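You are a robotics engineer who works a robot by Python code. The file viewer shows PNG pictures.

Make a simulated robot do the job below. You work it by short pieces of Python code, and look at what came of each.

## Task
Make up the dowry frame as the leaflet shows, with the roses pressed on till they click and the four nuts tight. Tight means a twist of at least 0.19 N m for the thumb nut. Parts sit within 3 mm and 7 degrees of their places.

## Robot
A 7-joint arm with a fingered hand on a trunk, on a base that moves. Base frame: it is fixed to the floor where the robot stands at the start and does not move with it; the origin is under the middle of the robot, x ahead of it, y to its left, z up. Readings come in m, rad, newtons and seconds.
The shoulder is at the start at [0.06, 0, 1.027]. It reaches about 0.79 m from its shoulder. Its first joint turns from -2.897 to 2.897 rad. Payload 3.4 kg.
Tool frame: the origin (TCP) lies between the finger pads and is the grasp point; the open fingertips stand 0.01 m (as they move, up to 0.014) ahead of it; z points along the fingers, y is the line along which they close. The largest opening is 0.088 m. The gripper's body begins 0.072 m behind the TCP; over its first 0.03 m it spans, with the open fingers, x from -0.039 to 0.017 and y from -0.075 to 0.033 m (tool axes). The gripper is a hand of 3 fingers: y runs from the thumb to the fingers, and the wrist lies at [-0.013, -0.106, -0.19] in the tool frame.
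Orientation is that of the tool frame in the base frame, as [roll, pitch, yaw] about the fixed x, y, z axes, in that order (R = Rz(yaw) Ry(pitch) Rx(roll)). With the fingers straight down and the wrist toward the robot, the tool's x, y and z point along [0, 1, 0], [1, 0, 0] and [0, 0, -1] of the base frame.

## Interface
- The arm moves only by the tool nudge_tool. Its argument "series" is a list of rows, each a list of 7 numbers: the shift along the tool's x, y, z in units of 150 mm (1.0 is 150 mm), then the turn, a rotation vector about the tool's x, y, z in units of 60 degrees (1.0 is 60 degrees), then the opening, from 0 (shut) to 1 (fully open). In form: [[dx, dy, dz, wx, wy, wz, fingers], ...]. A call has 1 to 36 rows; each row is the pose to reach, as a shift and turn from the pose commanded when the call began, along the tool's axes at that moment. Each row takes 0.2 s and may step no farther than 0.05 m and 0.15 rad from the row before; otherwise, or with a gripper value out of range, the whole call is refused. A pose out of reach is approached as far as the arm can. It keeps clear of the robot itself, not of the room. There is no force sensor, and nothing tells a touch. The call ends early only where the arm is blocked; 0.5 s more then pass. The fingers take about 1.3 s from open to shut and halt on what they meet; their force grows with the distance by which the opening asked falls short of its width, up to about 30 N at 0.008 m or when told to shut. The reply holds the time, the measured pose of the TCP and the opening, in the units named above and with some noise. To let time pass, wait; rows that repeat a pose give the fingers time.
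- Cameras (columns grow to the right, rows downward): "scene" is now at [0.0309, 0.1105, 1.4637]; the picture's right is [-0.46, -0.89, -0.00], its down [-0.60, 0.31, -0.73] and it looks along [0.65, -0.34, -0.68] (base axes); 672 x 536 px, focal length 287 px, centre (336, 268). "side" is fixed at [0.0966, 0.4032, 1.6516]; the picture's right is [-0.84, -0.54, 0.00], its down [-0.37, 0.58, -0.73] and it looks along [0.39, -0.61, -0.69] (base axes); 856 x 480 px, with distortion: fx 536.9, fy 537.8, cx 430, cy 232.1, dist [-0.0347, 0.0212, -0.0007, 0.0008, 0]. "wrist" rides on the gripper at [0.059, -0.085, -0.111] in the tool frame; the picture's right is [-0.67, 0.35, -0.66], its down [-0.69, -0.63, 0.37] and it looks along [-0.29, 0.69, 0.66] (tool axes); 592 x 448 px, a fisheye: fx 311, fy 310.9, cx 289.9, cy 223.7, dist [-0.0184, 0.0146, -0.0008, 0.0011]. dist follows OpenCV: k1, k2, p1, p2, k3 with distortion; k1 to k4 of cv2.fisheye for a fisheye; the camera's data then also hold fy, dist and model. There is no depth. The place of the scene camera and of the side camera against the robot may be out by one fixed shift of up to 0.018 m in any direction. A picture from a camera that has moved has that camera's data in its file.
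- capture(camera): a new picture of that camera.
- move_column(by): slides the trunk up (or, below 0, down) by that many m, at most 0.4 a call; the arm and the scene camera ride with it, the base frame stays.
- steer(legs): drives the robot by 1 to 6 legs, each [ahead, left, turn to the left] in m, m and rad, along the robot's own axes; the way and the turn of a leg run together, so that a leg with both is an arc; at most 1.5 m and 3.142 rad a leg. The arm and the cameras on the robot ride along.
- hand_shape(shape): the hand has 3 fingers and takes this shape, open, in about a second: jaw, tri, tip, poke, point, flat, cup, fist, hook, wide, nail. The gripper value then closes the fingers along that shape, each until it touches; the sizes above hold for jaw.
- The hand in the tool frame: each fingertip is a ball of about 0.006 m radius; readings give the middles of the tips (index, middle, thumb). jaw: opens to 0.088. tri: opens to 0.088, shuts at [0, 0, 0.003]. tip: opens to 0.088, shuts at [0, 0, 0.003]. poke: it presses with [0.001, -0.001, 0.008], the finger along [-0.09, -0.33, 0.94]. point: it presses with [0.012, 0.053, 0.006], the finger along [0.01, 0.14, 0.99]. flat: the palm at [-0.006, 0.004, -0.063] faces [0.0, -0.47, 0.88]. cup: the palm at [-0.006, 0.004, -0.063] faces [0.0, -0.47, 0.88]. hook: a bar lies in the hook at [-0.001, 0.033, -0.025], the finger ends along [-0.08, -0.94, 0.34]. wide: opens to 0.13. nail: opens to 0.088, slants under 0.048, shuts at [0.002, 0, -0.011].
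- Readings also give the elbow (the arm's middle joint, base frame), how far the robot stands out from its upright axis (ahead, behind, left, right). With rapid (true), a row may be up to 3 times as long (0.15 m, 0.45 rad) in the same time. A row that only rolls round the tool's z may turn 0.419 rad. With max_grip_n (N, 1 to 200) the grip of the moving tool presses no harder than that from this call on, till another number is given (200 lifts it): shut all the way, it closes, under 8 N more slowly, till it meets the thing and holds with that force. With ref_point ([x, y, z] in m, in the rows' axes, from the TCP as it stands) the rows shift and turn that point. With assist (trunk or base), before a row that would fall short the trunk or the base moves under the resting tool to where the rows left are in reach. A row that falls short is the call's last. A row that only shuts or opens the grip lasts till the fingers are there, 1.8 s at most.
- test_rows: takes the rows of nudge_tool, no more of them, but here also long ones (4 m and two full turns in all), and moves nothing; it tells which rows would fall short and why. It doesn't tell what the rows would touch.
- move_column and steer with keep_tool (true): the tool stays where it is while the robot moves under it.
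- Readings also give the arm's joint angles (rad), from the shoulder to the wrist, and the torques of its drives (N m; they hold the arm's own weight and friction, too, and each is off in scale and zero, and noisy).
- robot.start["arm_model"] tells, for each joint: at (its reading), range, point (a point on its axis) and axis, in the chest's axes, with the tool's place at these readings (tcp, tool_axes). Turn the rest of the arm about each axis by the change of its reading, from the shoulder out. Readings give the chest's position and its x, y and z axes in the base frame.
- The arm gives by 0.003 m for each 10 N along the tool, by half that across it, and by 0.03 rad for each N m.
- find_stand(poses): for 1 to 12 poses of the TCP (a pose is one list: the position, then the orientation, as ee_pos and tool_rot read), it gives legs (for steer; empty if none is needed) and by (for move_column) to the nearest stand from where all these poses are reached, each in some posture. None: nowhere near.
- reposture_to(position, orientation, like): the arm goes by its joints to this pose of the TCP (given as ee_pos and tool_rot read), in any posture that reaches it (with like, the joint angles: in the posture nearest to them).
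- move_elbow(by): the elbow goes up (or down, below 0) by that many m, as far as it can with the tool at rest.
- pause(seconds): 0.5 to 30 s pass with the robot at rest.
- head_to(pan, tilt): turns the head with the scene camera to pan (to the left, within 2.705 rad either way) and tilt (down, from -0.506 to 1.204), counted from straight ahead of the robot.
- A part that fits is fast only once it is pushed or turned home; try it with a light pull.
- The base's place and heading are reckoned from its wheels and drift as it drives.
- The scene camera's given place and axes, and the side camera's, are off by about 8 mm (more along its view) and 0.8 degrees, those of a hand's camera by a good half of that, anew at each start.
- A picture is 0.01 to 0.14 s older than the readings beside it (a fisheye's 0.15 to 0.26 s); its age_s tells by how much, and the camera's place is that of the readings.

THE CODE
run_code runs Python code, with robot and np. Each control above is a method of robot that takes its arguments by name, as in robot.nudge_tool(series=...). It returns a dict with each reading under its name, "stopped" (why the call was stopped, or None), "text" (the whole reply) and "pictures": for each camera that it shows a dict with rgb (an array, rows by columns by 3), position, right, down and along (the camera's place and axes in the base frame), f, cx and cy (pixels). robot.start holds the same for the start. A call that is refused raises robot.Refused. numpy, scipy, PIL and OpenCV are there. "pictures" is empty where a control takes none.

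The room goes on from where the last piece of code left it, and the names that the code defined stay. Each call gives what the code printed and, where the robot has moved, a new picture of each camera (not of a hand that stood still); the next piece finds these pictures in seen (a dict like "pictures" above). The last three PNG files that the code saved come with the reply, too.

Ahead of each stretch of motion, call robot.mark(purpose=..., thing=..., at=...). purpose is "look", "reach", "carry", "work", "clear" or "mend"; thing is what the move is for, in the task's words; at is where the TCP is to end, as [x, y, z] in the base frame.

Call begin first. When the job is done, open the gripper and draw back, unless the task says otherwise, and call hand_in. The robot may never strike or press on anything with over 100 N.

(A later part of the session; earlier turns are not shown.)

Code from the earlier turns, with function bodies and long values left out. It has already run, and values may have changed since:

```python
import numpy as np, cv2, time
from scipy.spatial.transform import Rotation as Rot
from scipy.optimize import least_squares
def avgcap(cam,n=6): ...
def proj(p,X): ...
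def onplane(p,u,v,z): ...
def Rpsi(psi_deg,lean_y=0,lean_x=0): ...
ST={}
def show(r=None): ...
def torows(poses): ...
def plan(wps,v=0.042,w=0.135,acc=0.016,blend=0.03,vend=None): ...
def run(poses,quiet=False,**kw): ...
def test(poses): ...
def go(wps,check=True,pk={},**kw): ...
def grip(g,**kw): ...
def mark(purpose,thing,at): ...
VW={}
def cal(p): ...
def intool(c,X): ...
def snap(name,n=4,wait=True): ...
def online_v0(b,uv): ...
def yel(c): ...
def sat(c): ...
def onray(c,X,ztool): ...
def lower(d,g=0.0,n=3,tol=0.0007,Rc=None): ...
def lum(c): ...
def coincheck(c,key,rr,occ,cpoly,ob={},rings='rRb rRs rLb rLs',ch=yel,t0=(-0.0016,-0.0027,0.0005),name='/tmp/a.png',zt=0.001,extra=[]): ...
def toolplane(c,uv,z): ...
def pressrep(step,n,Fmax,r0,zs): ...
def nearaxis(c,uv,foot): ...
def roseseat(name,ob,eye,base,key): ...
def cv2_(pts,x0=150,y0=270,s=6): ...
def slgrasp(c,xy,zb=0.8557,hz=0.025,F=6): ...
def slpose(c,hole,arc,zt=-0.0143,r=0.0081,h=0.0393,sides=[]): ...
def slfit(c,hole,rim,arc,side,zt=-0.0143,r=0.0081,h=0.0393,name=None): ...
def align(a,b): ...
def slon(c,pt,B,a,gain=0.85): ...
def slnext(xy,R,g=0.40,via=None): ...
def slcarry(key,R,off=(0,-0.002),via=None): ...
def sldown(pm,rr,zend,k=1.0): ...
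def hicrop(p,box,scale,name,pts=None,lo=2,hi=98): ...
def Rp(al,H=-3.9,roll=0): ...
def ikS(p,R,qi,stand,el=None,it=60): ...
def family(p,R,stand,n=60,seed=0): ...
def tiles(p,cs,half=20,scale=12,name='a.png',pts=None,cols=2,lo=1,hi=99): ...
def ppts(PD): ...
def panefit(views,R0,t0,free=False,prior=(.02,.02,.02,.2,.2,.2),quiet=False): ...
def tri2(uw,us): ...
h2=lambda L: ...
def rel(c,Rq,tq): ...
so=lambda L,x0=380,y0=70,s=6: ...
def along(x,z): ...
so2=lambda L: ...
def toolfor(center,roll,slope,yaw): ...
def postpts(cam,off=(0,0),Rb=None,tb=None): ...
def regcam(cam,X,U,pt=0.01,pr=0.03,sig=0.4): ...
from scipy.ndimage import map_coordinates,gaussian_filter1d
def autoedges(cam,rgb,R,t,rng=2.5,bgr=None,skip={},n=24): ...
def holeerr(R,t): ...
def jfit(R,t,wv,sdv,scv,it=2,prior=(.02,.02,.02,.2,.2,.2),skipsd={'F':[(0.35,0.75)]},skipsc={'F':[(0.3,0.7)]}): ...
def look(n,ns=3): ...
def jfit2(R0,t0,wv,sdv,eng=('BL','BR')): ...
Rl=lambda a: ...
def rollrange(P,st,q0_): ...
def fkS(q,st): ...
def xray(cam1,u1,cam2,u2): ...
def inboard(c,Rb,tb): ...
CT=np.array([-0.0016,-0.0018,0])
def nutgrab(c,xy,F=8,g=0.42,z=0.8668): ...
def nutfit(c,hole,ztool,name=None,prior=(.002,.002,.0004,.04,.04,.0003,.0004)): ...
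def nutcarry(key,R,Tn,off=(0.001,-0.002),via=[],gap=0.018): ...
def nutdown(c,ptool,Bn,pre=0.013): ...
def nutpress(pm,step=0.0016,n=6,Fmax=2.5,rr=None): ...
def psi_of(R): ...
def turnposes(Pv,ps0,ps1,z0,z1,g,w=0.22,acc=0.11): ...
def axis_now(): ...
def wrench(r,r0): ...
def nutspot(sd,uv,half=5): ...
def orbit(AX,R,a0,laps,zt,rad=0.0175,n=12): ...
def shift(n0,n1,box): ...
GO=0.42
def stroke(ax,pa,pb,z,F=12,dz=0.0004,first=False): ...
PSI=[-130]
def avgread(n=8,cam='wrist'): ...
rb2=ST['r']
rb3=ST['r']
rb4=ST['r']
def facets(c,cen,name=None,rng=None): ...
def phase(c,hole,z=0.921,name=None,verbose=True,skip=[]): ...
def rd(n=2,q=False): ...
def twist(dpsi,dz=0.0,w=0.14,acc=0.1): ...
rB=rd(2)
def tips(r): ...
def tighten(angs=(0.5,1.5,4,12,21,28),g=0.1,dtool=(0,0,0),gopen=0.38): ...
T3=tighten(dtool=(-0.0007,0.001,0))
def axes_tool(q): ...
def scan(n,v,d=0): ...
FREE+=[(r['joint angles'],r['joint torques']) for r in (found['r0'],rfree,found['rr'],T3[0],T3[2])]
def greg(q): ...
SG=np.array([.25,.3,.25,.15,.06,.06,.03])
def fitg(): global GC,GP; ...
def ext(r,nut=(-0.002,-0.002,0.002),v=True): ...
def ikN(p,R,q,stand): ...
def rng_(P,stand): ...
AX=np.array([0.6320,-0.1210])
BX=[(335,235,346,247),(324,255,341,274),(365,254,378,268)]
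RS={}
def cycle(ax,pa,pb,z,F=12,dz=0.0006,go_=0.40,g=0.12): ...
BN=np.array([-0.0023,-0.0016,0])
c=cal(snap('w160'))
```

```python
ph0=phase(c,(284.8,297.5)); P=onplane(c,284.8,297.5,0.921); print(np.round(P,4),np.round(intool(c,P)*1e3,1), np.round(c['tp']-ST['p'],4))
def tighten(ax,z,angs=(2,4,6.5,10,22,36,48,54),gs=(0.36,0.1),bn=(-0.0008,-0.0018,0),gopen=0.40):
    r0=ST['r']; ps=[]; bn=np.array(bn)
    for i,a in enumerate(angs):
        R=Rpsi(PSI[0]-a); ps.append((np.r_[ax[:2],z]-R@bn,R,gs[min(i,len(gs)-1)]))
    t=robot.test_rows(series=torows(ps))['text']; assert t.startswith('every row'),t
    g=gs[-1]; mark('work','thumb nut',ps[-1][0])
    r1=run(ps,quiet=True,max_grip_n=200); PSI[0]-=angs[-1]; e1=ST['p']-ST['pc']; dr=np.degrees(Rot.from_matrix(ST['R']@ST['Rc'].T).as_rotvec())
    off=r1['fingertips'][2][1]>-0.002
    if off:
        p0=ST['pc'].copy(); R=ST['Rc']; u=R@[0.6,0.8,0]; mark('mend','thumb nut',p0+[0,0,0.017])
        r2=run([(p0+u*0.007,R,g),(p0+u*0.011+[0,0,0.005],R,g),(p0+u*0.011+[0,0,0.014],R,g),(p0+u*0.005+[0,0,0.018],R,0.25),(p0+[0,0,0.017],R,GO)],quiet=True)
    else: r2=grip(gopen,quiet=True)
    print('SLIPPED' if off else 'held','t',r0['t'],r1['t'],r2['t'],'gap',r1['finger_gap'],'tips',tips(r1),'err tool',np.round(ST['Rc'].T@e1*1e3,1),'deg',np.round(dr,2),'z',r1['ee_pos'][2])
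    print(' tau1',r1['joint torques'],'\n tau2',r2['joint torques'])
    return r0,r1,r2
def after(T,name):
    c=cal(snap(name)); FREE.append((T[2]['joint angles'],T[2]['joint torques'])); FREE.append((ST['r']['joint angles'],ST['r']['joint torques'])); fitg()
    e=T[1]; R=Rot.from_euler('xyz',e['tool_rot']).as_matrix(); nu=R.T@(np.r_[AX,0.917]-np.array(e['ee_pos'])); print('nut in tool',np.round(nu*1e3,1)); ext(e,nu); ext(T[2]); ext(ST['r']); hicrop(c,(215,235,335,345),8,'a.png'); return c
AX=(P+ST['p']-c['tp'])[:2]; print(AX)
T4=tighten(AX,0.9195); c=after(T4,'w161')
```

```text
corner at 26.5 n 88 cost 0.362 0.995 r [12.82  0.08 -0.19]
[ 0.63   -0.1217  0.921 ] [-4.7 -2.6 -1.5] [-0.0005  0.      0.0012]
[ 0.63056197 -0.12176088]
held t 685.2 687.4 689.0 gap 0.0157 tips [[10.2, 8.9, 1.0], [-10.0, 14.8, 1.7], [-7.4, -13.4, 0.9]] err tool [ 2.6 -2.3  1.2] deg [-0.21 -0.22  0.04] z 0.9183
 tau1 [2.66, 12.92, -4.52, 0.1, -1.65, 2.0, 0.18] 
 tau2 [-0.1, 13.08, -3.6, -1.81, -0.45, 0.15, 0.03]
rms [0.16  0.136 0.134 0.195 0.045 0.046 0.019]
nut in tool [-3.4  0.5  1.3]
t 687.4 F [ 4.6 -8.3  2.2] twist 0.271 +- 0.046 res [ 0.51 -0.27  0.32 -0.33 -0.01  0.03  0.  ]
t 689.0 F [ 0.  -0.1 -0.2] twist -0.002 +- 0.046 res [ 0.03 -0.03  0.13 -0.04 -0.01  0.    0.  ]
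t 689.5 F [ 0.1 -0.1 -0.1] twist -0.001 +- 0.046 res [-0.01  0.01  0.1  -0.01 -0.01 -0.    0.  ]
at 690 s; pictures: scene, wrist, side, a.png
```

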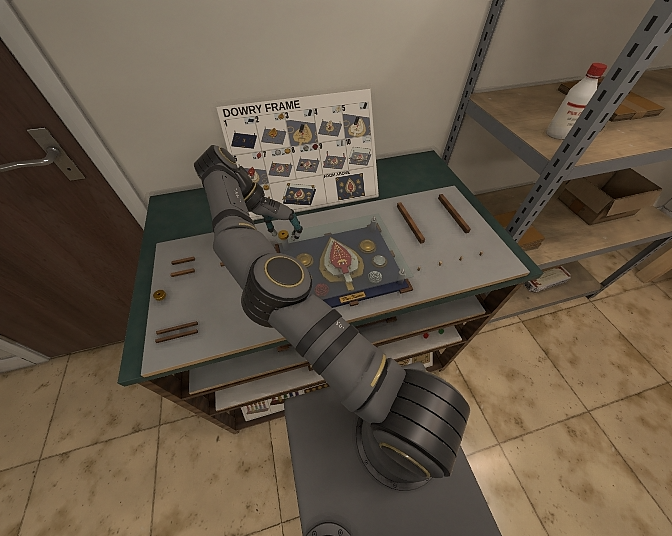

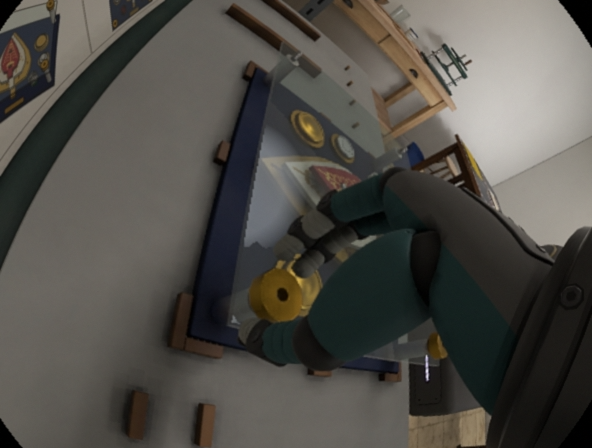

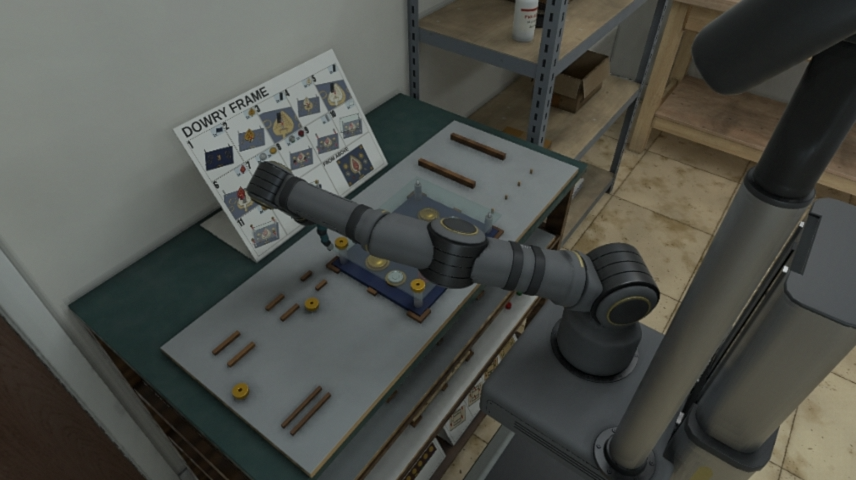

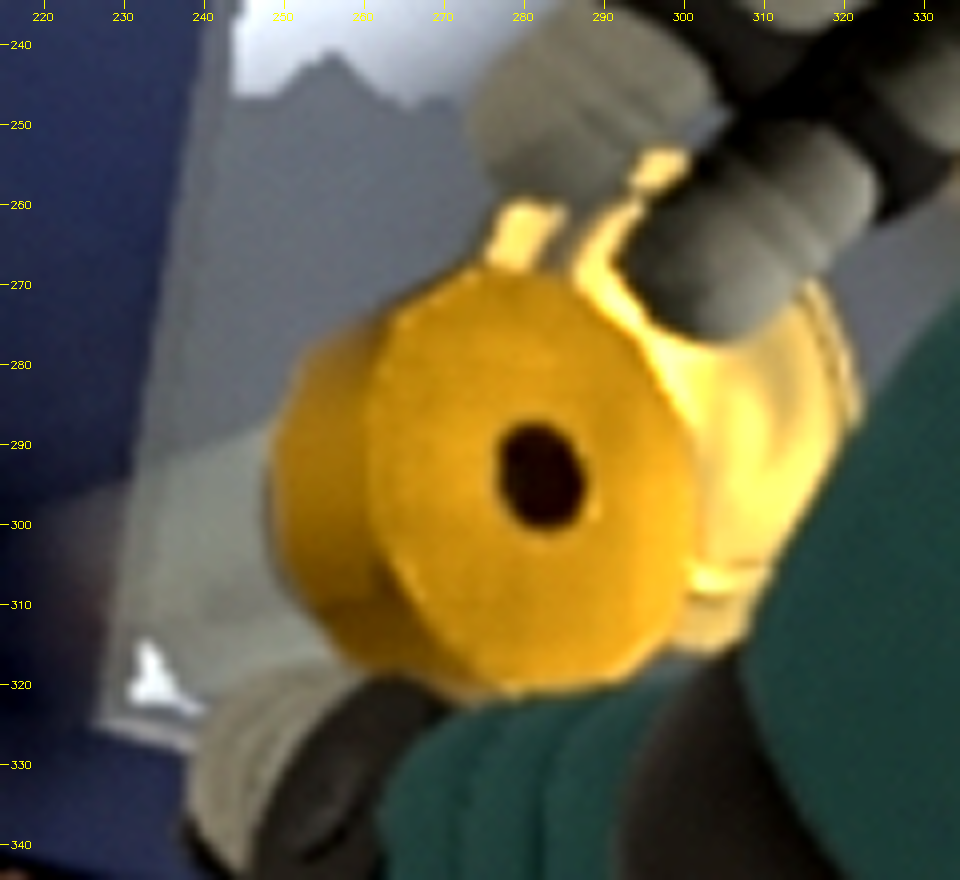

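```python
def phase2(c,hole,z=0.921,name=None,h=0.0095,verbose=True):
    """facet angle from the whole outline (top edge far side, bottom edge near side), by gradient match"""
    cen=onplane(c,*hole,z); F=c['f32']; G=np.sqrt(sum(cv2.Sobel(cv2.GaussianBlur(np.log(F[...,k]+8),(0,0),0.6),cv2.CV_32F,a,1-a,ksize=3)**2 for k in range(3) for a in (0,1)))
    v=c['position']-cen; a0=np.arctan2(v[1],v[0]); th=np.radians(np.arange(0,360,1.5)); rr=np.arange(0.0108,0.0146,0.00005); R_=[];W=[];far=np.cos(th-a0)<0
    for t,f in zip(th,far):
        X=cen+np.c_[rr*np.cos(t),rr*np.sin(t),0*rr]-[0,0,0 if f else h]; uv=proj(c,X); g=map_coordinates(G,[uv[:,1],uv[:,0]],order=3); k=g.argmax()
        R_.append(rr[k] if 0<k<len(rr)-1 and abs(np.cos(t-a0))>0.12 else np.nan)
    r=np.array(R_); ok=np.isfinite(r); best=[]
    for ph in np.arange(0,30,1.):
        def res(x):
            d=(th[ok]-np.radians(ph))%(np.pi/6)-np.pi/12; f=far[ok]; t=th[ok]
            return (r[ok]-(np.where(f,x[0],x[3])*np.cos(np.pi/12)/np.cos(d)+np.where(f,x[1],x[4])*np.cos(t)+np.where(f,x[2],x[5])*np.sin(t)))*1e3
        s=least_squares(res,[0.0128,0,0,0.0128,0,0],loss='cauchy',f_scale=0.12,x_scale=1e-3); best.append((s.cost,ph,s.x))
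    cs=np.array([b[0] for b in best]); b=best[int(cs.argmin())]
    if verbose: print('corner at',b[1],'n',ok.sum(),'cost',round(cs.min(),3),round(cs.max(),3),np.round(b[2]*1e3,1))
    return b[1]
phase2(cal(VW['w160']),(284.8,297.5)); phase2(c,(282.1,294)); phase(c,(282.1,294),name='b.png'); phase(cal(VW['w160']),(284.8,297.5),name='a.png')
phase2(cal(VW['w147']),(279.7,289)); phase2(cal(VW['w141']),(285.5,298)); phase2(cal(VW['w140']),(279.7,295.3)); phase2(cal(VW['w139']),(286,296.3))
VW['sd161']=avgcap('side',6); print([np.round(shift('sd153','sd161',b),2) for b in BX])
```

```text
corner at 26.0 n 194 cost 1.676 2.461 [12.6  0.2 -0.6 12.   0.2  0.2]
corner at 25.0 n 203 cost 1.835 2.648 [13.4  0.2  0.3 12.6 -0.4 -0.1]
corner at 25.0 n 28 cost 0.211 0.332 r [13.12 -0.84 -0.47]
corner at 26.5 n 88 cost 0.362 0.995 r [12.82  0.08 -0.19]
corner at 18.0 n 216 cost 1.895 2.656 [13.1 -0.1 -0.  13.   0.2 -0.9]
corner at 28.0 n 179 cost 1.512 2.274 [13.2 -0.7  0.5 13.3  0.5 -1.1]
corner at 28.0 n 166 cost 2.364 2.695 [12.5  0.3  0.2 13.   0.8  0.4]
corner at 4.0 n 193 cost 2.308 2.943 [12.2 -1.1 -0.5 12.7 -0.2 -0. ]
[array([0.64, 1.36]), array([0.03, 0.05]), array([0.3 , 0.33])]
at 690 s; pictures: b.png, a.png
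```

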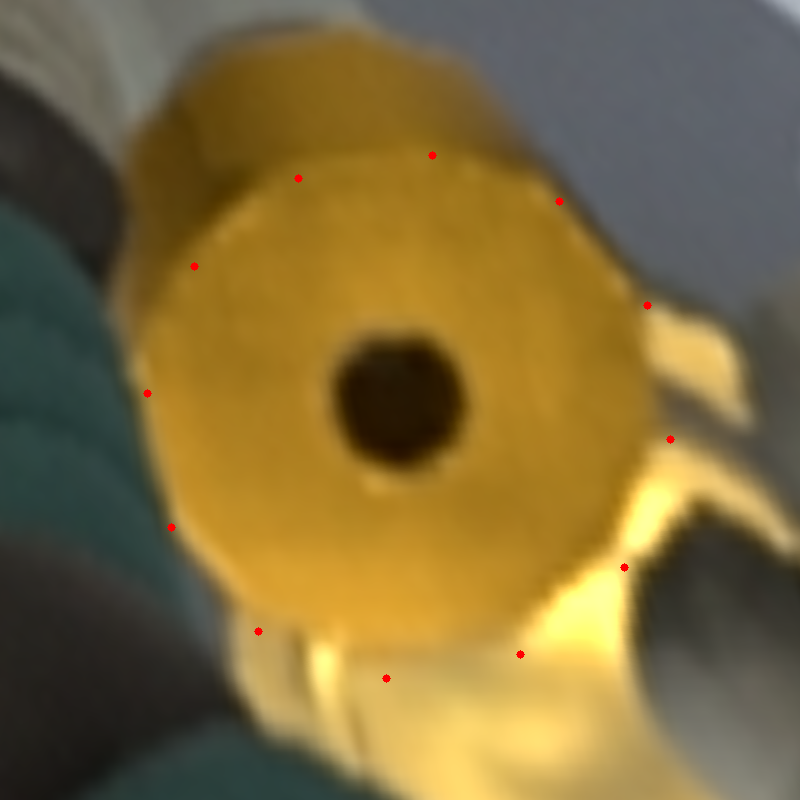

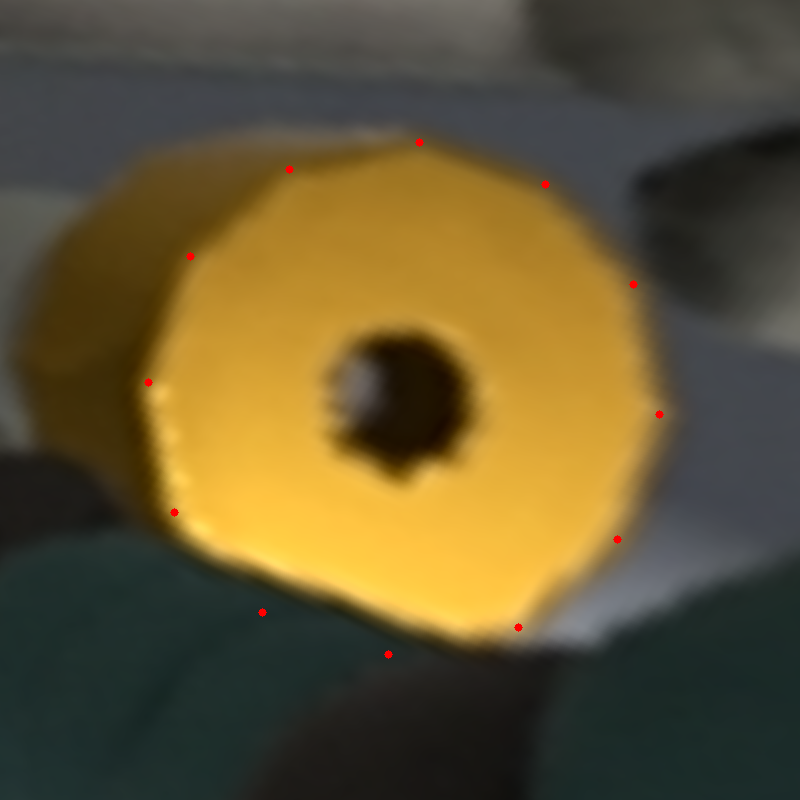

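```python
P=onplane(c,282.1,294,0.921); print(np.round(P,4), np.round(P+ST['p']-c['tp'],4)); AX=((P+ST['p']-c['tp'])[:2]+AX)/2
def tighten(ax,z,back=0,angs=(2,4,6.5,10,22,36,48,54),gs=(0.36,0.1),bn=(-0.0008,-0.001,0),gopen=0.40):
    global BN
    r0=ST['r']; ps=[]; BN=bn=np.array(bn); p1=PSI[0]+back
    if ST['g']<0.3: ps.append((ST['pc'].copy(),ST['Rc'].copy(),gopen))
    if back: ps+=turnposes(ax,PSI[0],p1,ST['pc'][2],z,gopen,w=0.38,acc=0.16)
    for i,a in enumerate(angs):
        R=Rpsi(p1-a); ps.append((np.r_[ax[:2],z]-R@bn,R,gs[min(i,len(gs)-1)]))
    t=robot.test_rows(series=torows(ps))['text']; assert t.startswith('every row'),t
    g=gs[-1]; mark('work','thumb nut',ps[-1][0])
    r1=run(ps,quiet=True,max_grip_n=200); PSI[0]=p1-angs[-1]; e1=ST['p']-ST['pc']; dr=np.degrees(Rot.from_matrix(ST['R']@ST['Rc'].T).as_rotvec())
    off=r1['fingertips'][2][1]>-0.002
    if off:
        p0=ST['pc'].copy(); R=ST['Rc']; u=R@[0.6,0.8,0]; mark('mend','thumb nut',p0+[0,0,0.017])
        r2=run([(p0+u*0.007,R,g),(p0+u*0.011+[0,0,0.005],R,g),(p0+u*0.011+[0,0,0.014],R,g),(p0+u*0.005+[0,0,0.018],R,0.25),(p0+[0,0,0.017],R,GO)],quiet=True)
    else: r2=grip(gopen,quiet=True)
    print('SLIPPED' if off else 'held','t',r0['t'],r1['t'],r2['t'],'gap',r1['finger_gap'],'tips',tips(r1),'err tool',np.round(ST['Rc'].T@e1*1e3,1),'deg',np.round(dr,2),'z',r1['ee_pos'][2])
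    print(' tau1',r1['joint torques'],'\n tau2',r2['joint torques'])
    return r0,r1,r2
T5=tighten(AX,0.9197,back=86,angs=(2,4,6.5,10,22,35,44)); c=after(T5,'w162')
```

```text
[ 0.6291 -0.1211  0.921 ] [ 0.6296 -0.1207  0.9216]
held t 689.5 692.7 694.1 gap 0.0159 tips [[4.2, 11.3, 2.1], [-10.4, 16.1, 2.8], [-8.6, -13.8, 1.3]] err tool [ 5.7 -1.2  1.1] deg [ 0.11 -0.5   0.27] z 0.9186
 tau1 [1.33, 9.91, -5.99, 0.8, -1.41, 2.01, -0.07] 
 tau2 [-0.11, 10.5, -5.43, -2.54, -0.42, -0.17, 0.02]
rms [0.153 0.129 0.13  0.185 0.043 0.043 0.019]
nut in tool [-6.6  0.1  1.5]
t 692.7 F [10.3 -1.5  1.3] twist 0.249 +- 0.045 res [-0.1  -0.14 -0.03  0.   -0.01 -0.    0.  ]
t 694.1 F [0.  0.  0.1] twist -0.009 +- 0.045 res [ 0.05 -0.04 -0.   -0.03  0.    0.01 -0.  ]
t 694.6 F [-0.  -0.1  0.1] twist 0.001 +- 0.045 res [ 0.02 -0.05 -0.06 -0.01  0.01  0.   -0.  ]
at 695 s; pictures: scene, wrist, side, a.png
```

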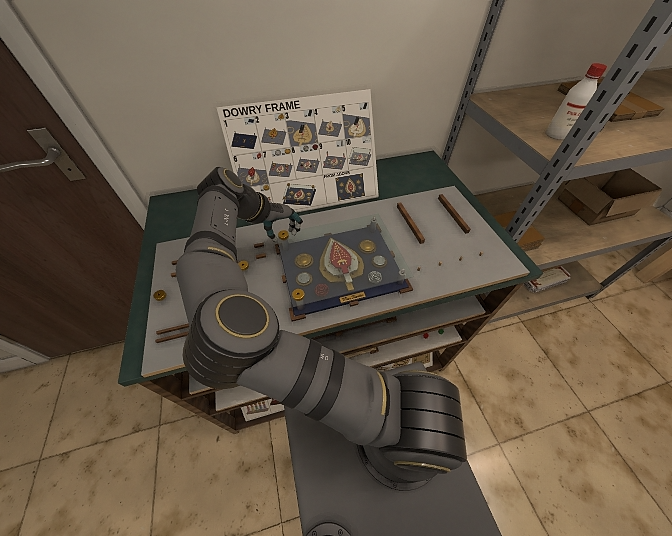

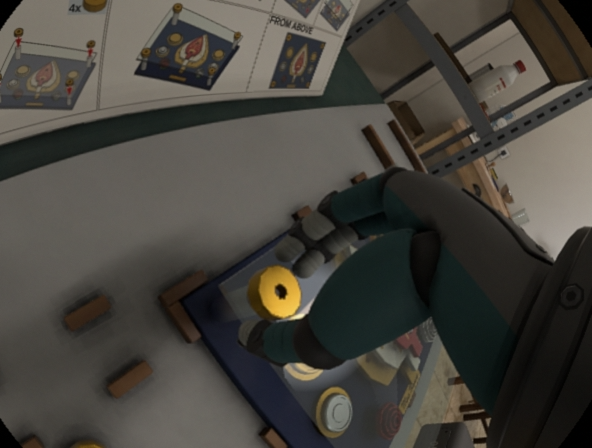

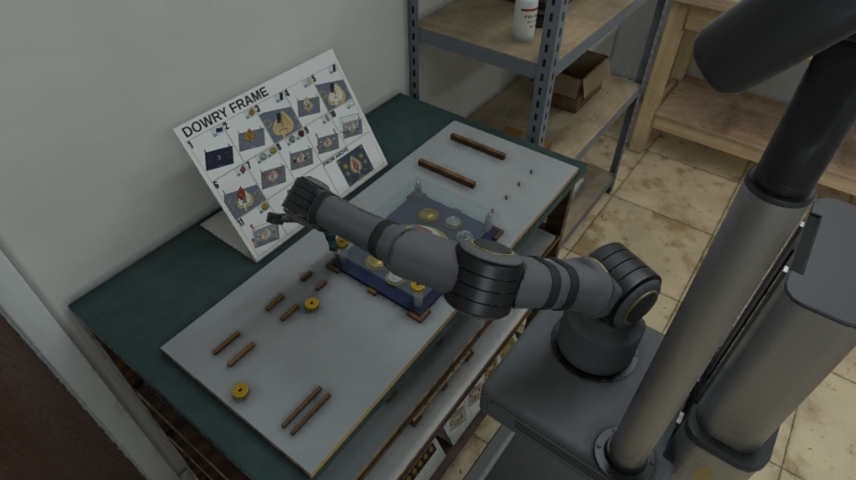

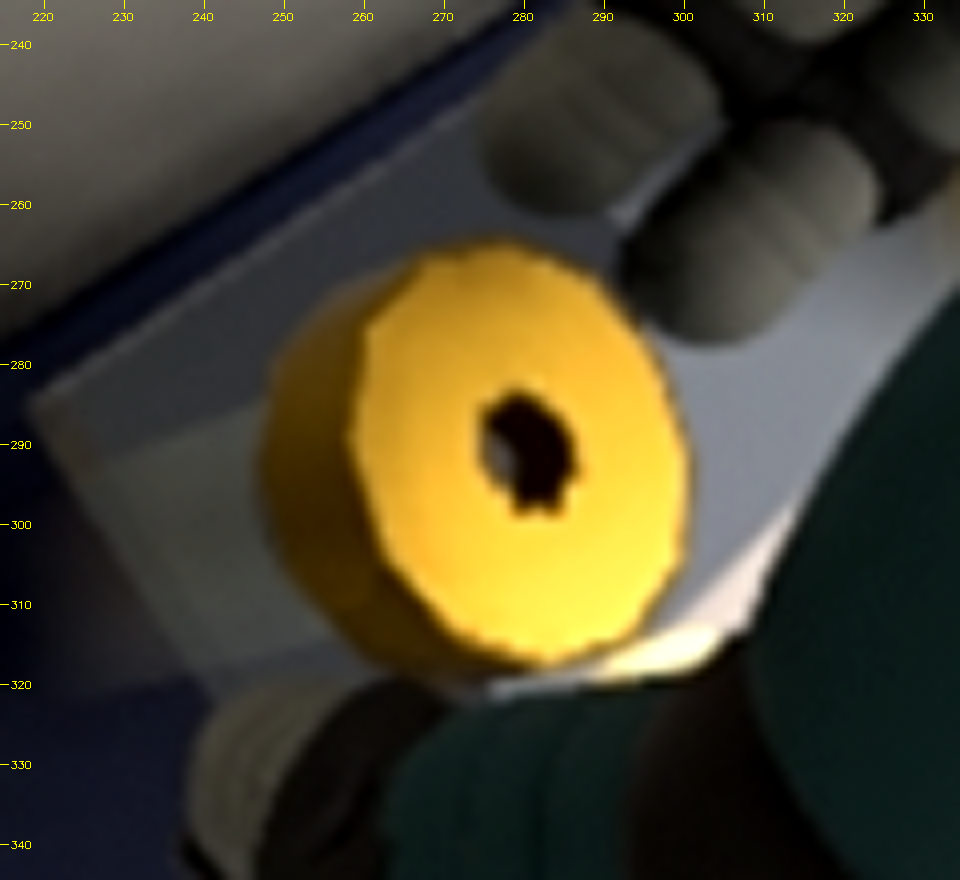

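```python
phase(c,(280.6,291),name='b.png'); phase2(c,(280.6,291))
# calibration of the wrist's scale: side force seen by the other joints against joint 7, on readings with a free or unloaded nut
for n,r in [('T3',T3[1]),('159',RS[159]),('rb3',rb3),('rb4',rb4),('rB',rB),('T4',T4[1]),('T5',T5[1]),('rb2',rb2),('157',RS[157]),('158',RS[158]),('156',RS[156])]:
    q=np.array(r['joint angles']); d=np.array(r['joint torques'])-greg(q)@GP; pt,a=axes_tool(q); J=np.c_[np.cross(a,-pt),a]
    W=1/SG[:6]; x=np.linalg.lstsq(np.r_[J[:6]*W[:,None],np.diag(1/np.array([30,30,30,.05,.05,.3]))],np.r_[-d[:6]*W,np.zeros(6)],rcond=None)[0]
    print(n,'F',np.round(x[:3],1),'T',np.round(x[3:],2),'j7',round(d[6],3),'j7 from force',round(-J[6,:3]@x[:3],3),'tips',tips(r))
```

```text
corner at 22.5 n 93 cost 0.331 0.924 r [12.78  0.09 -0.05]
corner at 22.0 n 209 cost 2.099 2.717 [12.6  0.1 -0.2 12.4 -0.1 -0.1]
T3 F [-8.7 -3.4 -1. ] T [-0.01 -0.01  0.2 ] j7 0.269 j7 from force 0.286 tips [[10.0, 12.2, 3.5], [-8.6, 7.9, -0.5], [-5.9, -13.9, 1.5]]
159 F [15.1  1.1  1.4] T [-0.01 -0.01 -0.16] j7 -0.398 j7 from force -0.448 tips [[5.2, 4.8, 0.7], [-9.6, 14.4, 3.7], [6.1, -7.0, 0.0]]
rb3 F [ 6.2 14.1  4.1] T [-0.01 -0.01 -0.29] j7 -0.27 j7 from force -0.294 tips [[4.4, 0.7, 1.2], [-10.1, 4.4, 3.3], [13.2, 11.2, -8.1]]
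rb4 F [ 6.6 14.6  2.8] T [-0.   -0.   -0.11] j7 -0.26 j7 from force -0.322 tips [[4.4, 0.7, 1.2], [-9.7, 5.1, 2.5], [13.0, 11.1, -8.6]]
rB F [9.9 7.8 4.1] T [ 0.01  0.01 -0.2 ] j7 -0.34 j7 from force -0.341 tips [[4.8, 2.8, 1.6], [-7.3, 8.2, 1.9], [12.5, 8.5, -6.5]]
T4 F [ 5.  -8.9  2. ] T [-0.    0.02 -0.05] j7 0.151 j7 from force -0.044 tips [[10.2, 8.9, 1.0], [-10.0, 14.8, 1.7], [-7.4, -13.4, 0.9]]
T5 F [10.7 -1.5  1.2] T [-0.   -0.   -0.11] j7 -0.098 j7 from force -0.292 tips [[4.2, 11.3, 2.1], [-10.4, 16.1, 2.8], [-8.6, -13.8, 1.3]]
rb2 F [4.2 0.2 1.9] T [-0.    0.   -0.12] j7 0.121 j7 from force -0.112 tips [[6.8, 7.9, 1.3], [-10.6, 13.3, 2.9], [-8.6, -16.4, 0.5]]
157 F [-5.7  2.7  0.5] T [-0.    0.01  0.05] j7 0.24 j7 from force 0.146 tips [[3.5, 13.7, 4.1], [-9.9, 12.8, 3.8], [-1.4, -17.3, 2.5]]
158 F [-4.   2.1 -0.3] T [-0.01 -0.   -0.12] j7 0.11 j7 from force 0.095 tips [[5.2, 13.7, 2.5], [-9.6, 14.4, 3.7], [-0.2, -17.2, 2.3]]
156 F [ 0.2 -1.2  0.3] T [-0.    0.01  0.05] j7 0.081 j7 from force 0.009 tips [[4.3, 12.8, 3.5], [-9.9, 14.2, 3.6], [-1.4, -17.3, 2.5]]
at 695 s; pictures: b.png
```

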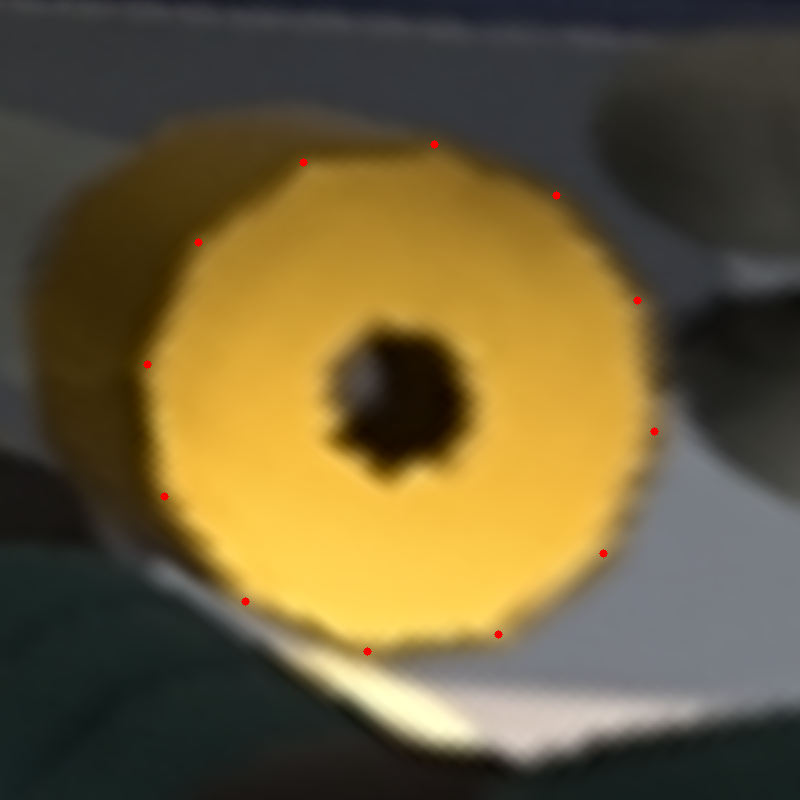

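```python
N2=np.array([0.6135,-0.004]); R=Rpsi(-17); h=np.r_[N2,0.915]-R@np.r_[CT[:2],0]; p0=ST['pc'].copy()
mark('reach','thumb nut',[h[0],h[1],0.8668])
go([(p0+[0,0,0.026],ST['Rc'],0.38),([h[0]+0.003,h[1]-0.03,0.946],R,0.38),(h,R,0.38)],pk=dict(blend=0.02),max_grip_n=8)
c=cal(snap('w163')); hicrop(c,(150,220,310,380),6,'a.png')
```

```text
t 697.5 stop None p [0.6173, -0.0026, 0.9145] err mm [ 1.6  0.4 -0.5] deg [-0.33 -0.11 -0.29] gap 0.0339 tips [[0.0044, 0.0228, 0.0027], [-0.0087, 0.0233, 0.0026], [-0.0008, -0.0231, 0.003]]
   q [1.73, -0.771, 2.044, 1.649, 0.347, 0.607, 0.611] tau [0.22, 8.47, -4.02, -3.75, -0.05, -0.51, 0.06] base [0.0844, -0.1996, -0.077] chest z 1.0203
at 698 s; pictures: scene, wrist, side, a.png
```

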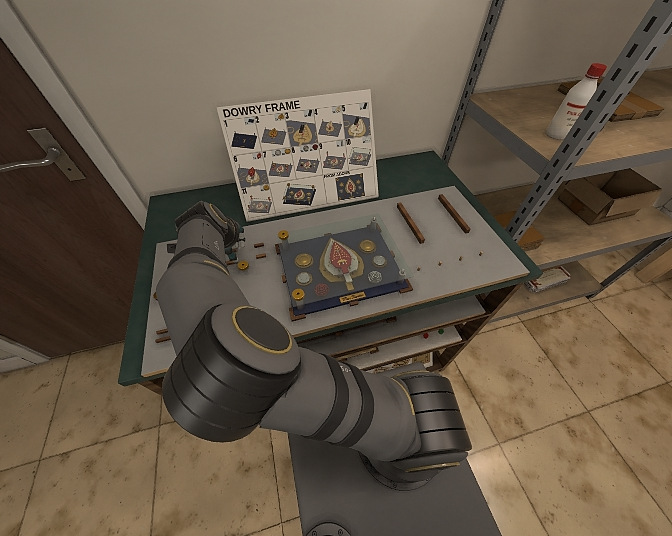

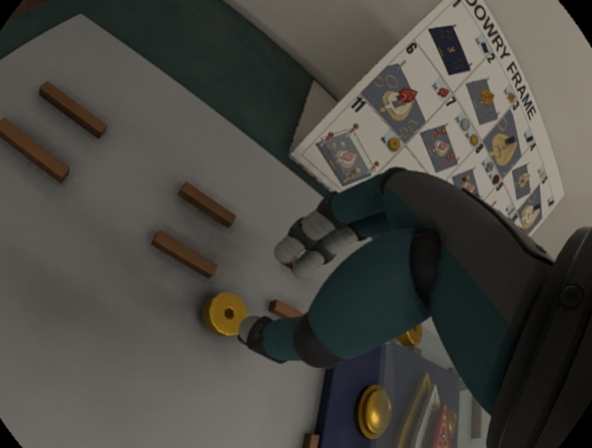

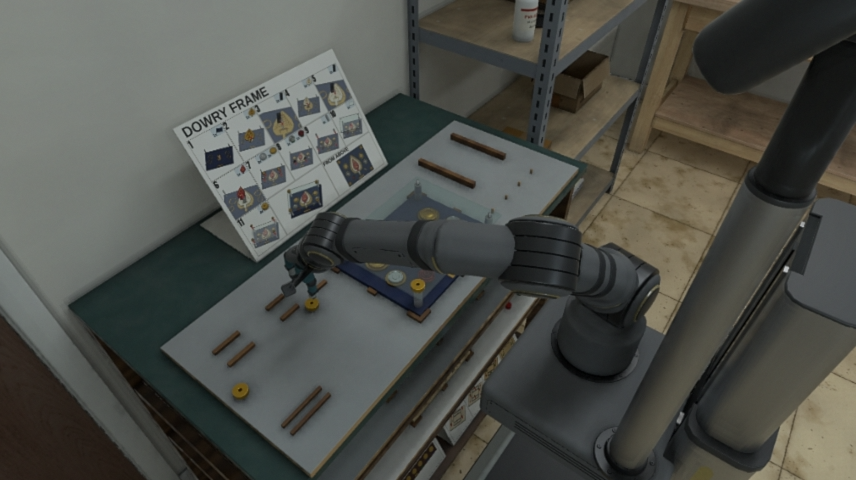

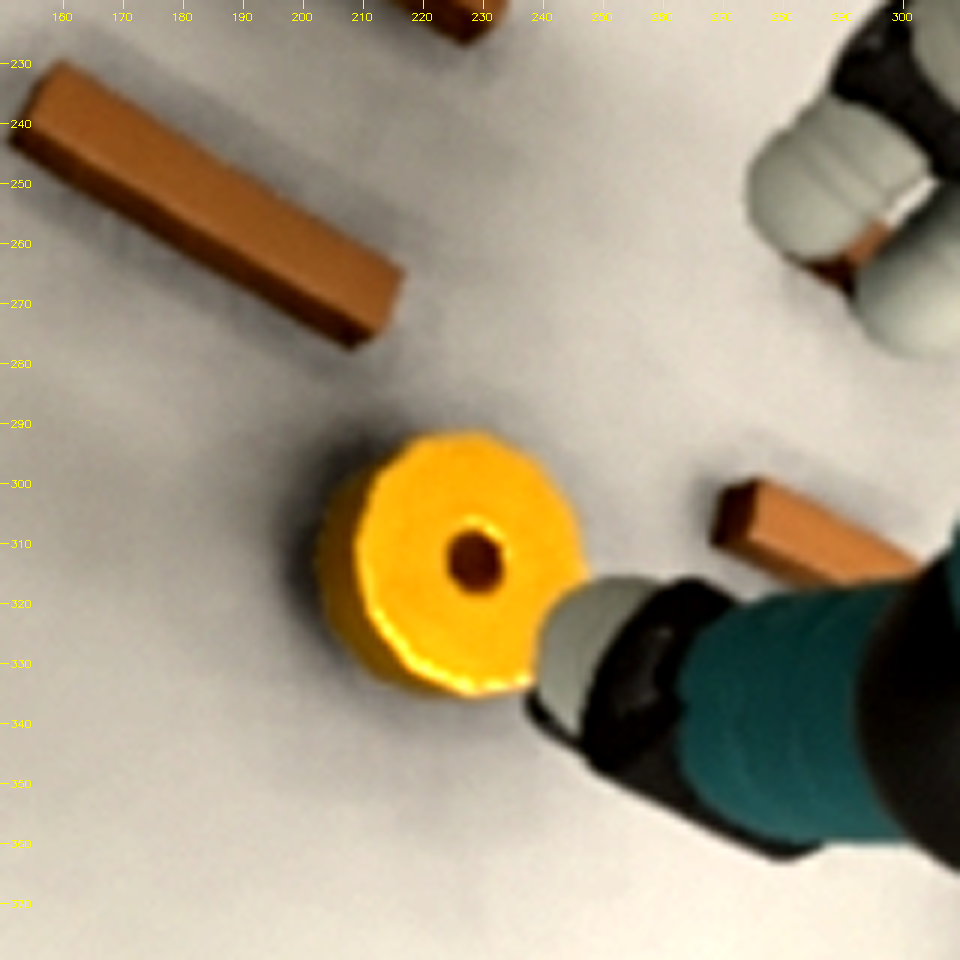

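```python
P=onplane(c,228.6,313,0.868); print('N2',np.round(P,4),'rest end',np.round(onplane(c,212,274,0.862),4),np.round(onplane(c,217,265,0.862),4))
FREE.append((ST['r']['joint angles'],ST['r']['joint torques']))
assert np.linalg.norm(P[:2]-N2)<0.005
nutgrab(c,P[:2]-c['tR'][:2,1]*0.0004,F=8,g=0.38,z=0.8660)
c=cal(snap('w164')); show(); hicrop(c,(215,235,335,345),8,'a.png')
```

```text
N2 [ 0.6129 -0.0048  0.868 ] rest end [0.6338 0.0093 0.862 ] [0.6408 0.0078 0.862 ]
miss [ 0.4 -1.  -3. ]
miss [-0.1  0.8 -0.7] [-0.8  0.3  0.8]
t 701.7 stop None p [0.6143, -0.0041, 0.8672] err mm [ 1.3  0.2 -0.3] deg [-0.33 -0.11 -0.29] gap 0.0218 tips [[0.0055, 0.0163, 0.0034], [-0.009, 0.0169, 0.0027], [-0.0003, -0.0165, 0.0022]]
   q [1.758, -0.841, 2.11, 1.7, 0.401, 0.497, 0.614] tau [-0.14, 9.23, -4.48, -3.42, -0.1, -0.46, 0.03] base [0.0844, -0.1996, -0.077] chest z 1.0203
t 702.2 stop None p [0.6143, -0.0041, 0.8672] err mm [ 1.3  0.2 -0.3] deg [-0.28 -0.13 -0.29] gap 0.0219 tips [[0.0062, 0.0149, 0.0027], [-0.009, 0.0169, 0.0027], [-0.0003, -0.0165, 0.0022]]
   q [1.758, -0.841, 2.112, 1.7, 0.401, 0.497, 0.614] tau [-0.07, 9.18, -4.49, -3.59, -0.11, -0.47, 0.03] base [0.0844, -0.1996, -0.077] chest z 1.0203
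at 702 s; pictures: scene, wrist, side, a.png
```

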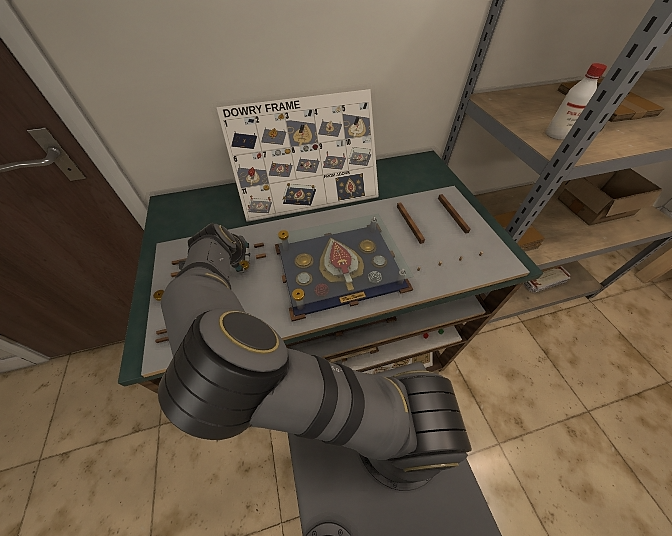

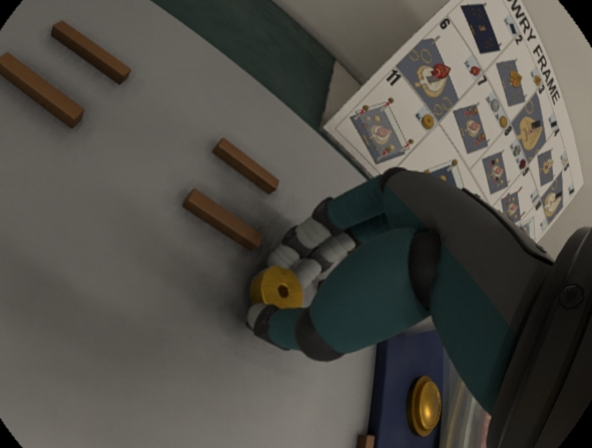

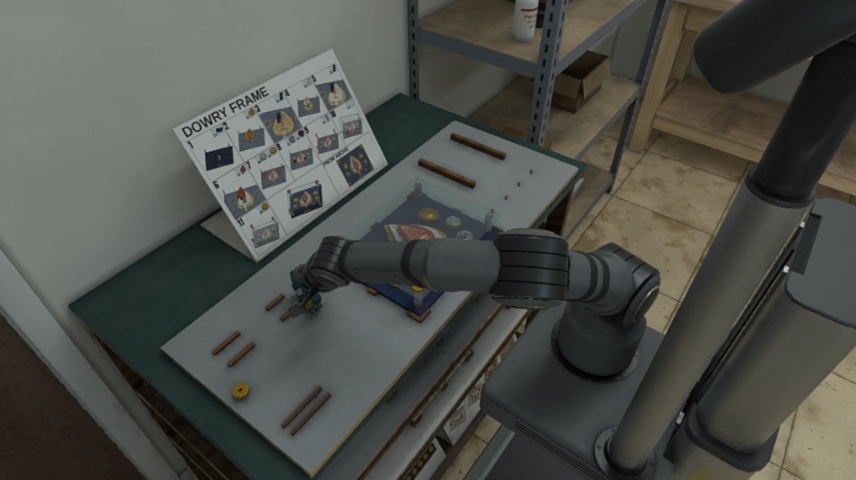

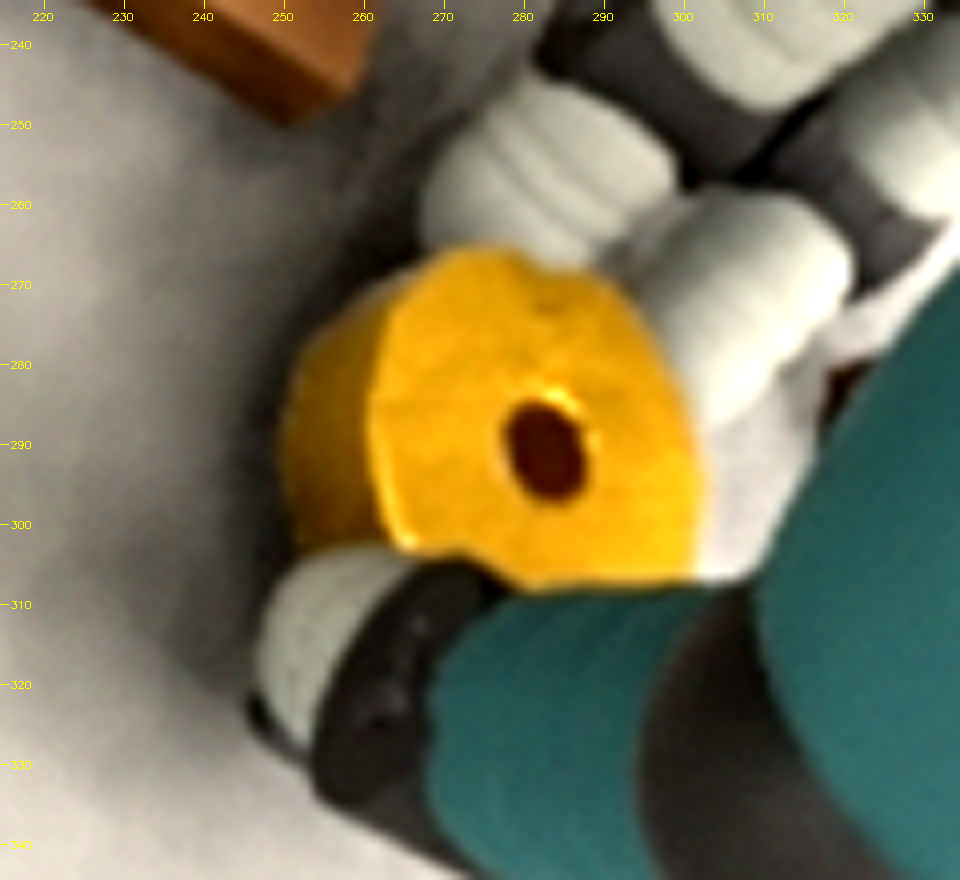

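```python
Tn,a=nutfit(c,(282.6,291.2),-0.0003)
BRp=np.array([0.6158,-0.3645,0.9168])
for pa,pb in ((108,-152),(102,-146),(96,-140),(90,-134)):
    R=Rpsi(pa); h=BRp+[0,0,0.019]-R@(Tn+[0,0,0.012]); p0=ST['pc'].copy()
    ps=plan([(p0+[0,0,0.015],ST['Rc'],0.0,0.015),([p0[0],p0[1],0.955],ST['Rc'],0.0),([h[0],h[1]+0.04,0.957],R,0.0),(h,R,0.0)],blend=0.03)
    ps2=turnposes(BRp,pa,pb,0.921,0.921,0.0,w=0.33,acc=0.13); print(pa,pb,len(ps),np.round(h,4)); test(ps+ps2)
```

```text
cyl [ 0.6141 -0.0072  0.868 ] tilt [3.4 2.6] r,h [12.3  9.2] n 61 med px 0.16
hole in tool [-2.8  0.1 -0.3] fit top [-2.7  0.7 -0.3] tilt [-2.6 -3.4]
108 -152 22 [ 0.6135 -0.3659  0.9475]
36 rows: would fall short: row 17, 18, 19, 20, 21, 22, 23, 24, 25, 35, 36 (row 17: joint 1, 6 at its end (1 is at the shoulder); short by 0.009 m and 0.052 rad; the last pose is in reach with the trunk moved by 0.05 m; with assist the robot looks for a place from which the rows are in reach)
fingertips at the last pose, as now bent (base frame): [[0.605, -0.378, 0.918], [0.596, -0.366, 0.918], [0.629, -0.359, 0.919]]
102 -146 21 [ 0.6133 -0.3657  0.9475]
36 rows: would fall short: row 18, 19, 20, 21, 22, 23, 24, 36 (row 18: joint 1, 6 at its end (1 is at the shoulder); short by 0.021 m and 0.122 rad; another posture of the arm reaches the last pose; with assist the robot looks for a place from which the rows are in reach)
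fingertips at the last pose, as now bent (base frame): [[0.606, -0.379, 0.918], [0.596, -0.368, 0.918], [0.629, -0.357, 0.919]]
96 -140 21 [ 0.6132 -0.3654  0.9475]
36 rows: would fall short: row 18, 19, 20, 21, 22, 23, 24, 25 (row 18: joint 1, 6 at its end (1 is at the shoulder); short by 0.015 m and 0.087 rad; another posture of the arm reaches the last pose; with assist the robot looks for a place from which the rows are in reach)
fingertips at the last pose, as now bent (base frame): [[0.608, -0.38, 0.918], [0.597, -0.37, 0.918], [0.628, -0.356, 0.919]]
90 -134 20 [ 0.6131 -0.3652  0.9475]
34 rows: would fall short: row 17, 18, 19, 20, 21, 22, 23 (row 17: joint 1, 6 at its end (1 is at the shoulder); short by 0.005 m and 0.017 rad; another posture of the arm reaches the last pose; with assist the robot looks for a place from which the rows are in reach)
fingertips at the last pose, as now bent (base frame): [[0.609, -0.381, 0.918], [0.597, -0.372, 0.918], [0.627, -0.355, 0.919]]
at 702 s; pictures: scene, wrist, side
```

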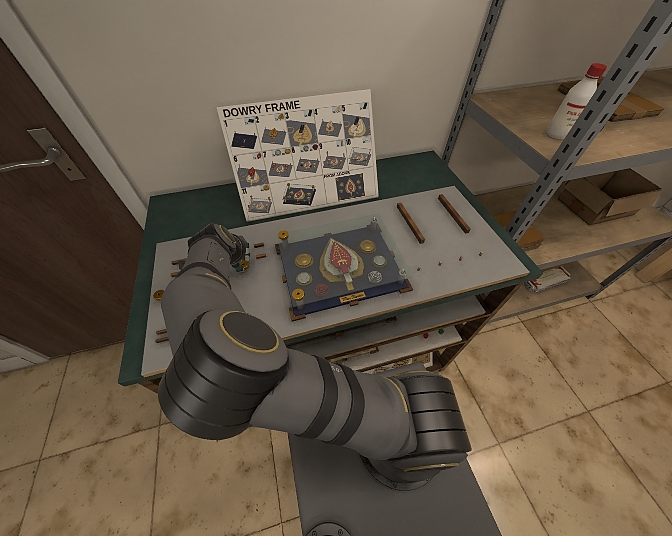

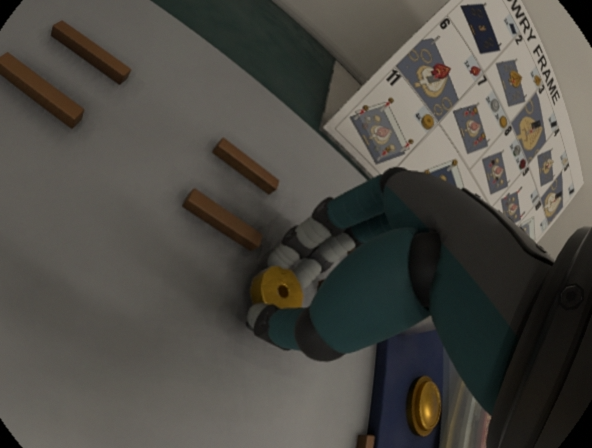

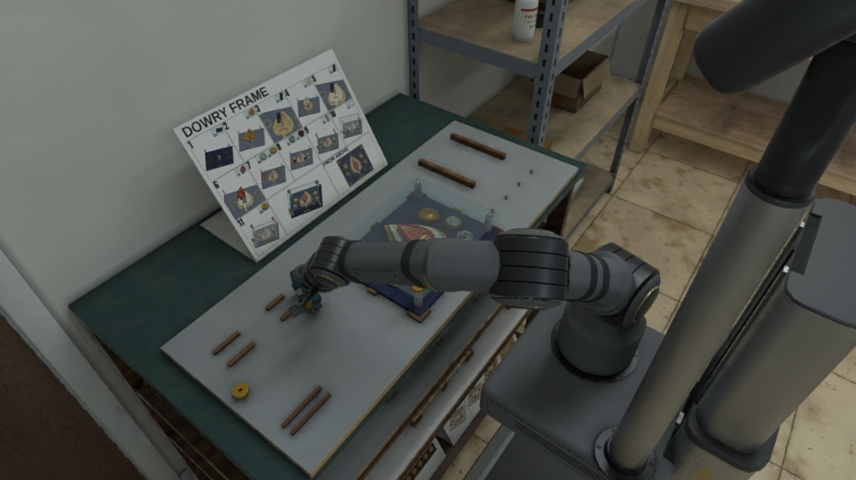

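```python
FRp=np.array([0.4335,-0.354,0.9168])
for pa,pb in ((140,-190),(125,-180),(110,-170)):
    R=Rpsi(pa); h=FRp+[0,0,0.019]-R@(Tn+[0,0,0.012]); p0=ST['pc'].copy()
    ps=plan([(p0+[0,0,0.015],ST['Rc'],0.0,0.015),([p0[0],p0[1],0.957],ST['Rc'],0.0),([h[0]+0.015,h[1]+0.03,0.957],R,0.0),(h,R,0.0)],blend=0.03)
    ps2=turnposes(FRp,pa,pb,0.921,0.921,0.0,w=0.33,acc=0.13); print(pa,pb,len(ps),np.round(h,4)); test(ps); test(ps+ps2)
```

```text
140 -190 26 [ 0.4323 -0.3565  0.9475]
26 rows: would fall short: row 24, 25, 26 (row 24: joint 1, 7 at its end (1 is at the shoulder); short by 0.017 m and 0.105 rad; another posture of the arm reaches the last pose; with assist the robot looks for a place from which the rows are in reach)
fingertips at the last pose, as now bent (base frame): [[0.417, -0.351, 0.944], [0.425, -0.338, 0.944], [0.444, -0.366, 0.946]]
36 rows: would fall short: row 19, 20, 21, 22, 23 (row 19: joint 1, 7 at its end (1 is at the shoulder); short by 0.017 m and 0.105 rad; another posture of the arm reaches the last pose; with assist the robot looks for a place from which the rows are in reach)
fingertips at the last pose, as now bent (base frame): [[0.417, -0.357, 0.918], [0.417, -0.342, 0.918], [0.448, -0.357, 0.919]]
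125 -180 24 [ 0.4317 -0.3561  0.9475]
24 rows: would fall short: row 23, 24 (row 23: joint 1, 7 at its end (1 is at the shoulder); short by 0.013 m and 0.017 rad; another posture of the arm reaches the last pose; with assist the robot looks for a place from which the rows are in reach)
fingertips at the last pose, as now bent (base frame): [[0.418, -0.347, 0.944], [0.429, -0.337, 0.944], [0.441, -0.369, 0.946]]
36 rows: would fall short: row 19, 20, 21, 22 (row 19: joint 1, 7 at its end (1 is at the shoulder); short by 0.011 m and 0.035 rad; another posture of the arm reaches the last pose; with assist the robot looks for a place from which the rows are in reach)
fingertips at the last pose, as now bent (base frame): [[0.417, -0.36, 0.918], [0.416, -0.345, 0.918], [0.449, -0.354, 0.919]]
110 -170 22 [ 0.4312 -0.3555  0.9475]
22 rows: every row is in reach
fingertips at the last pose, as now bent (base frame): [[0.42, -0.343, 0.944], [0.434, -0.336, 0.944], [0.437, -0.37, 0.946]]
36 rows: every row is in reach
fingertips at the last pose, as now bent (base frame): [[0.419, -0.363, 0.918], [0.414, -0.349, 0.918], [0.448, -0.352, 0.919]]
at 702 s; pictures: scene, wrist, side
```

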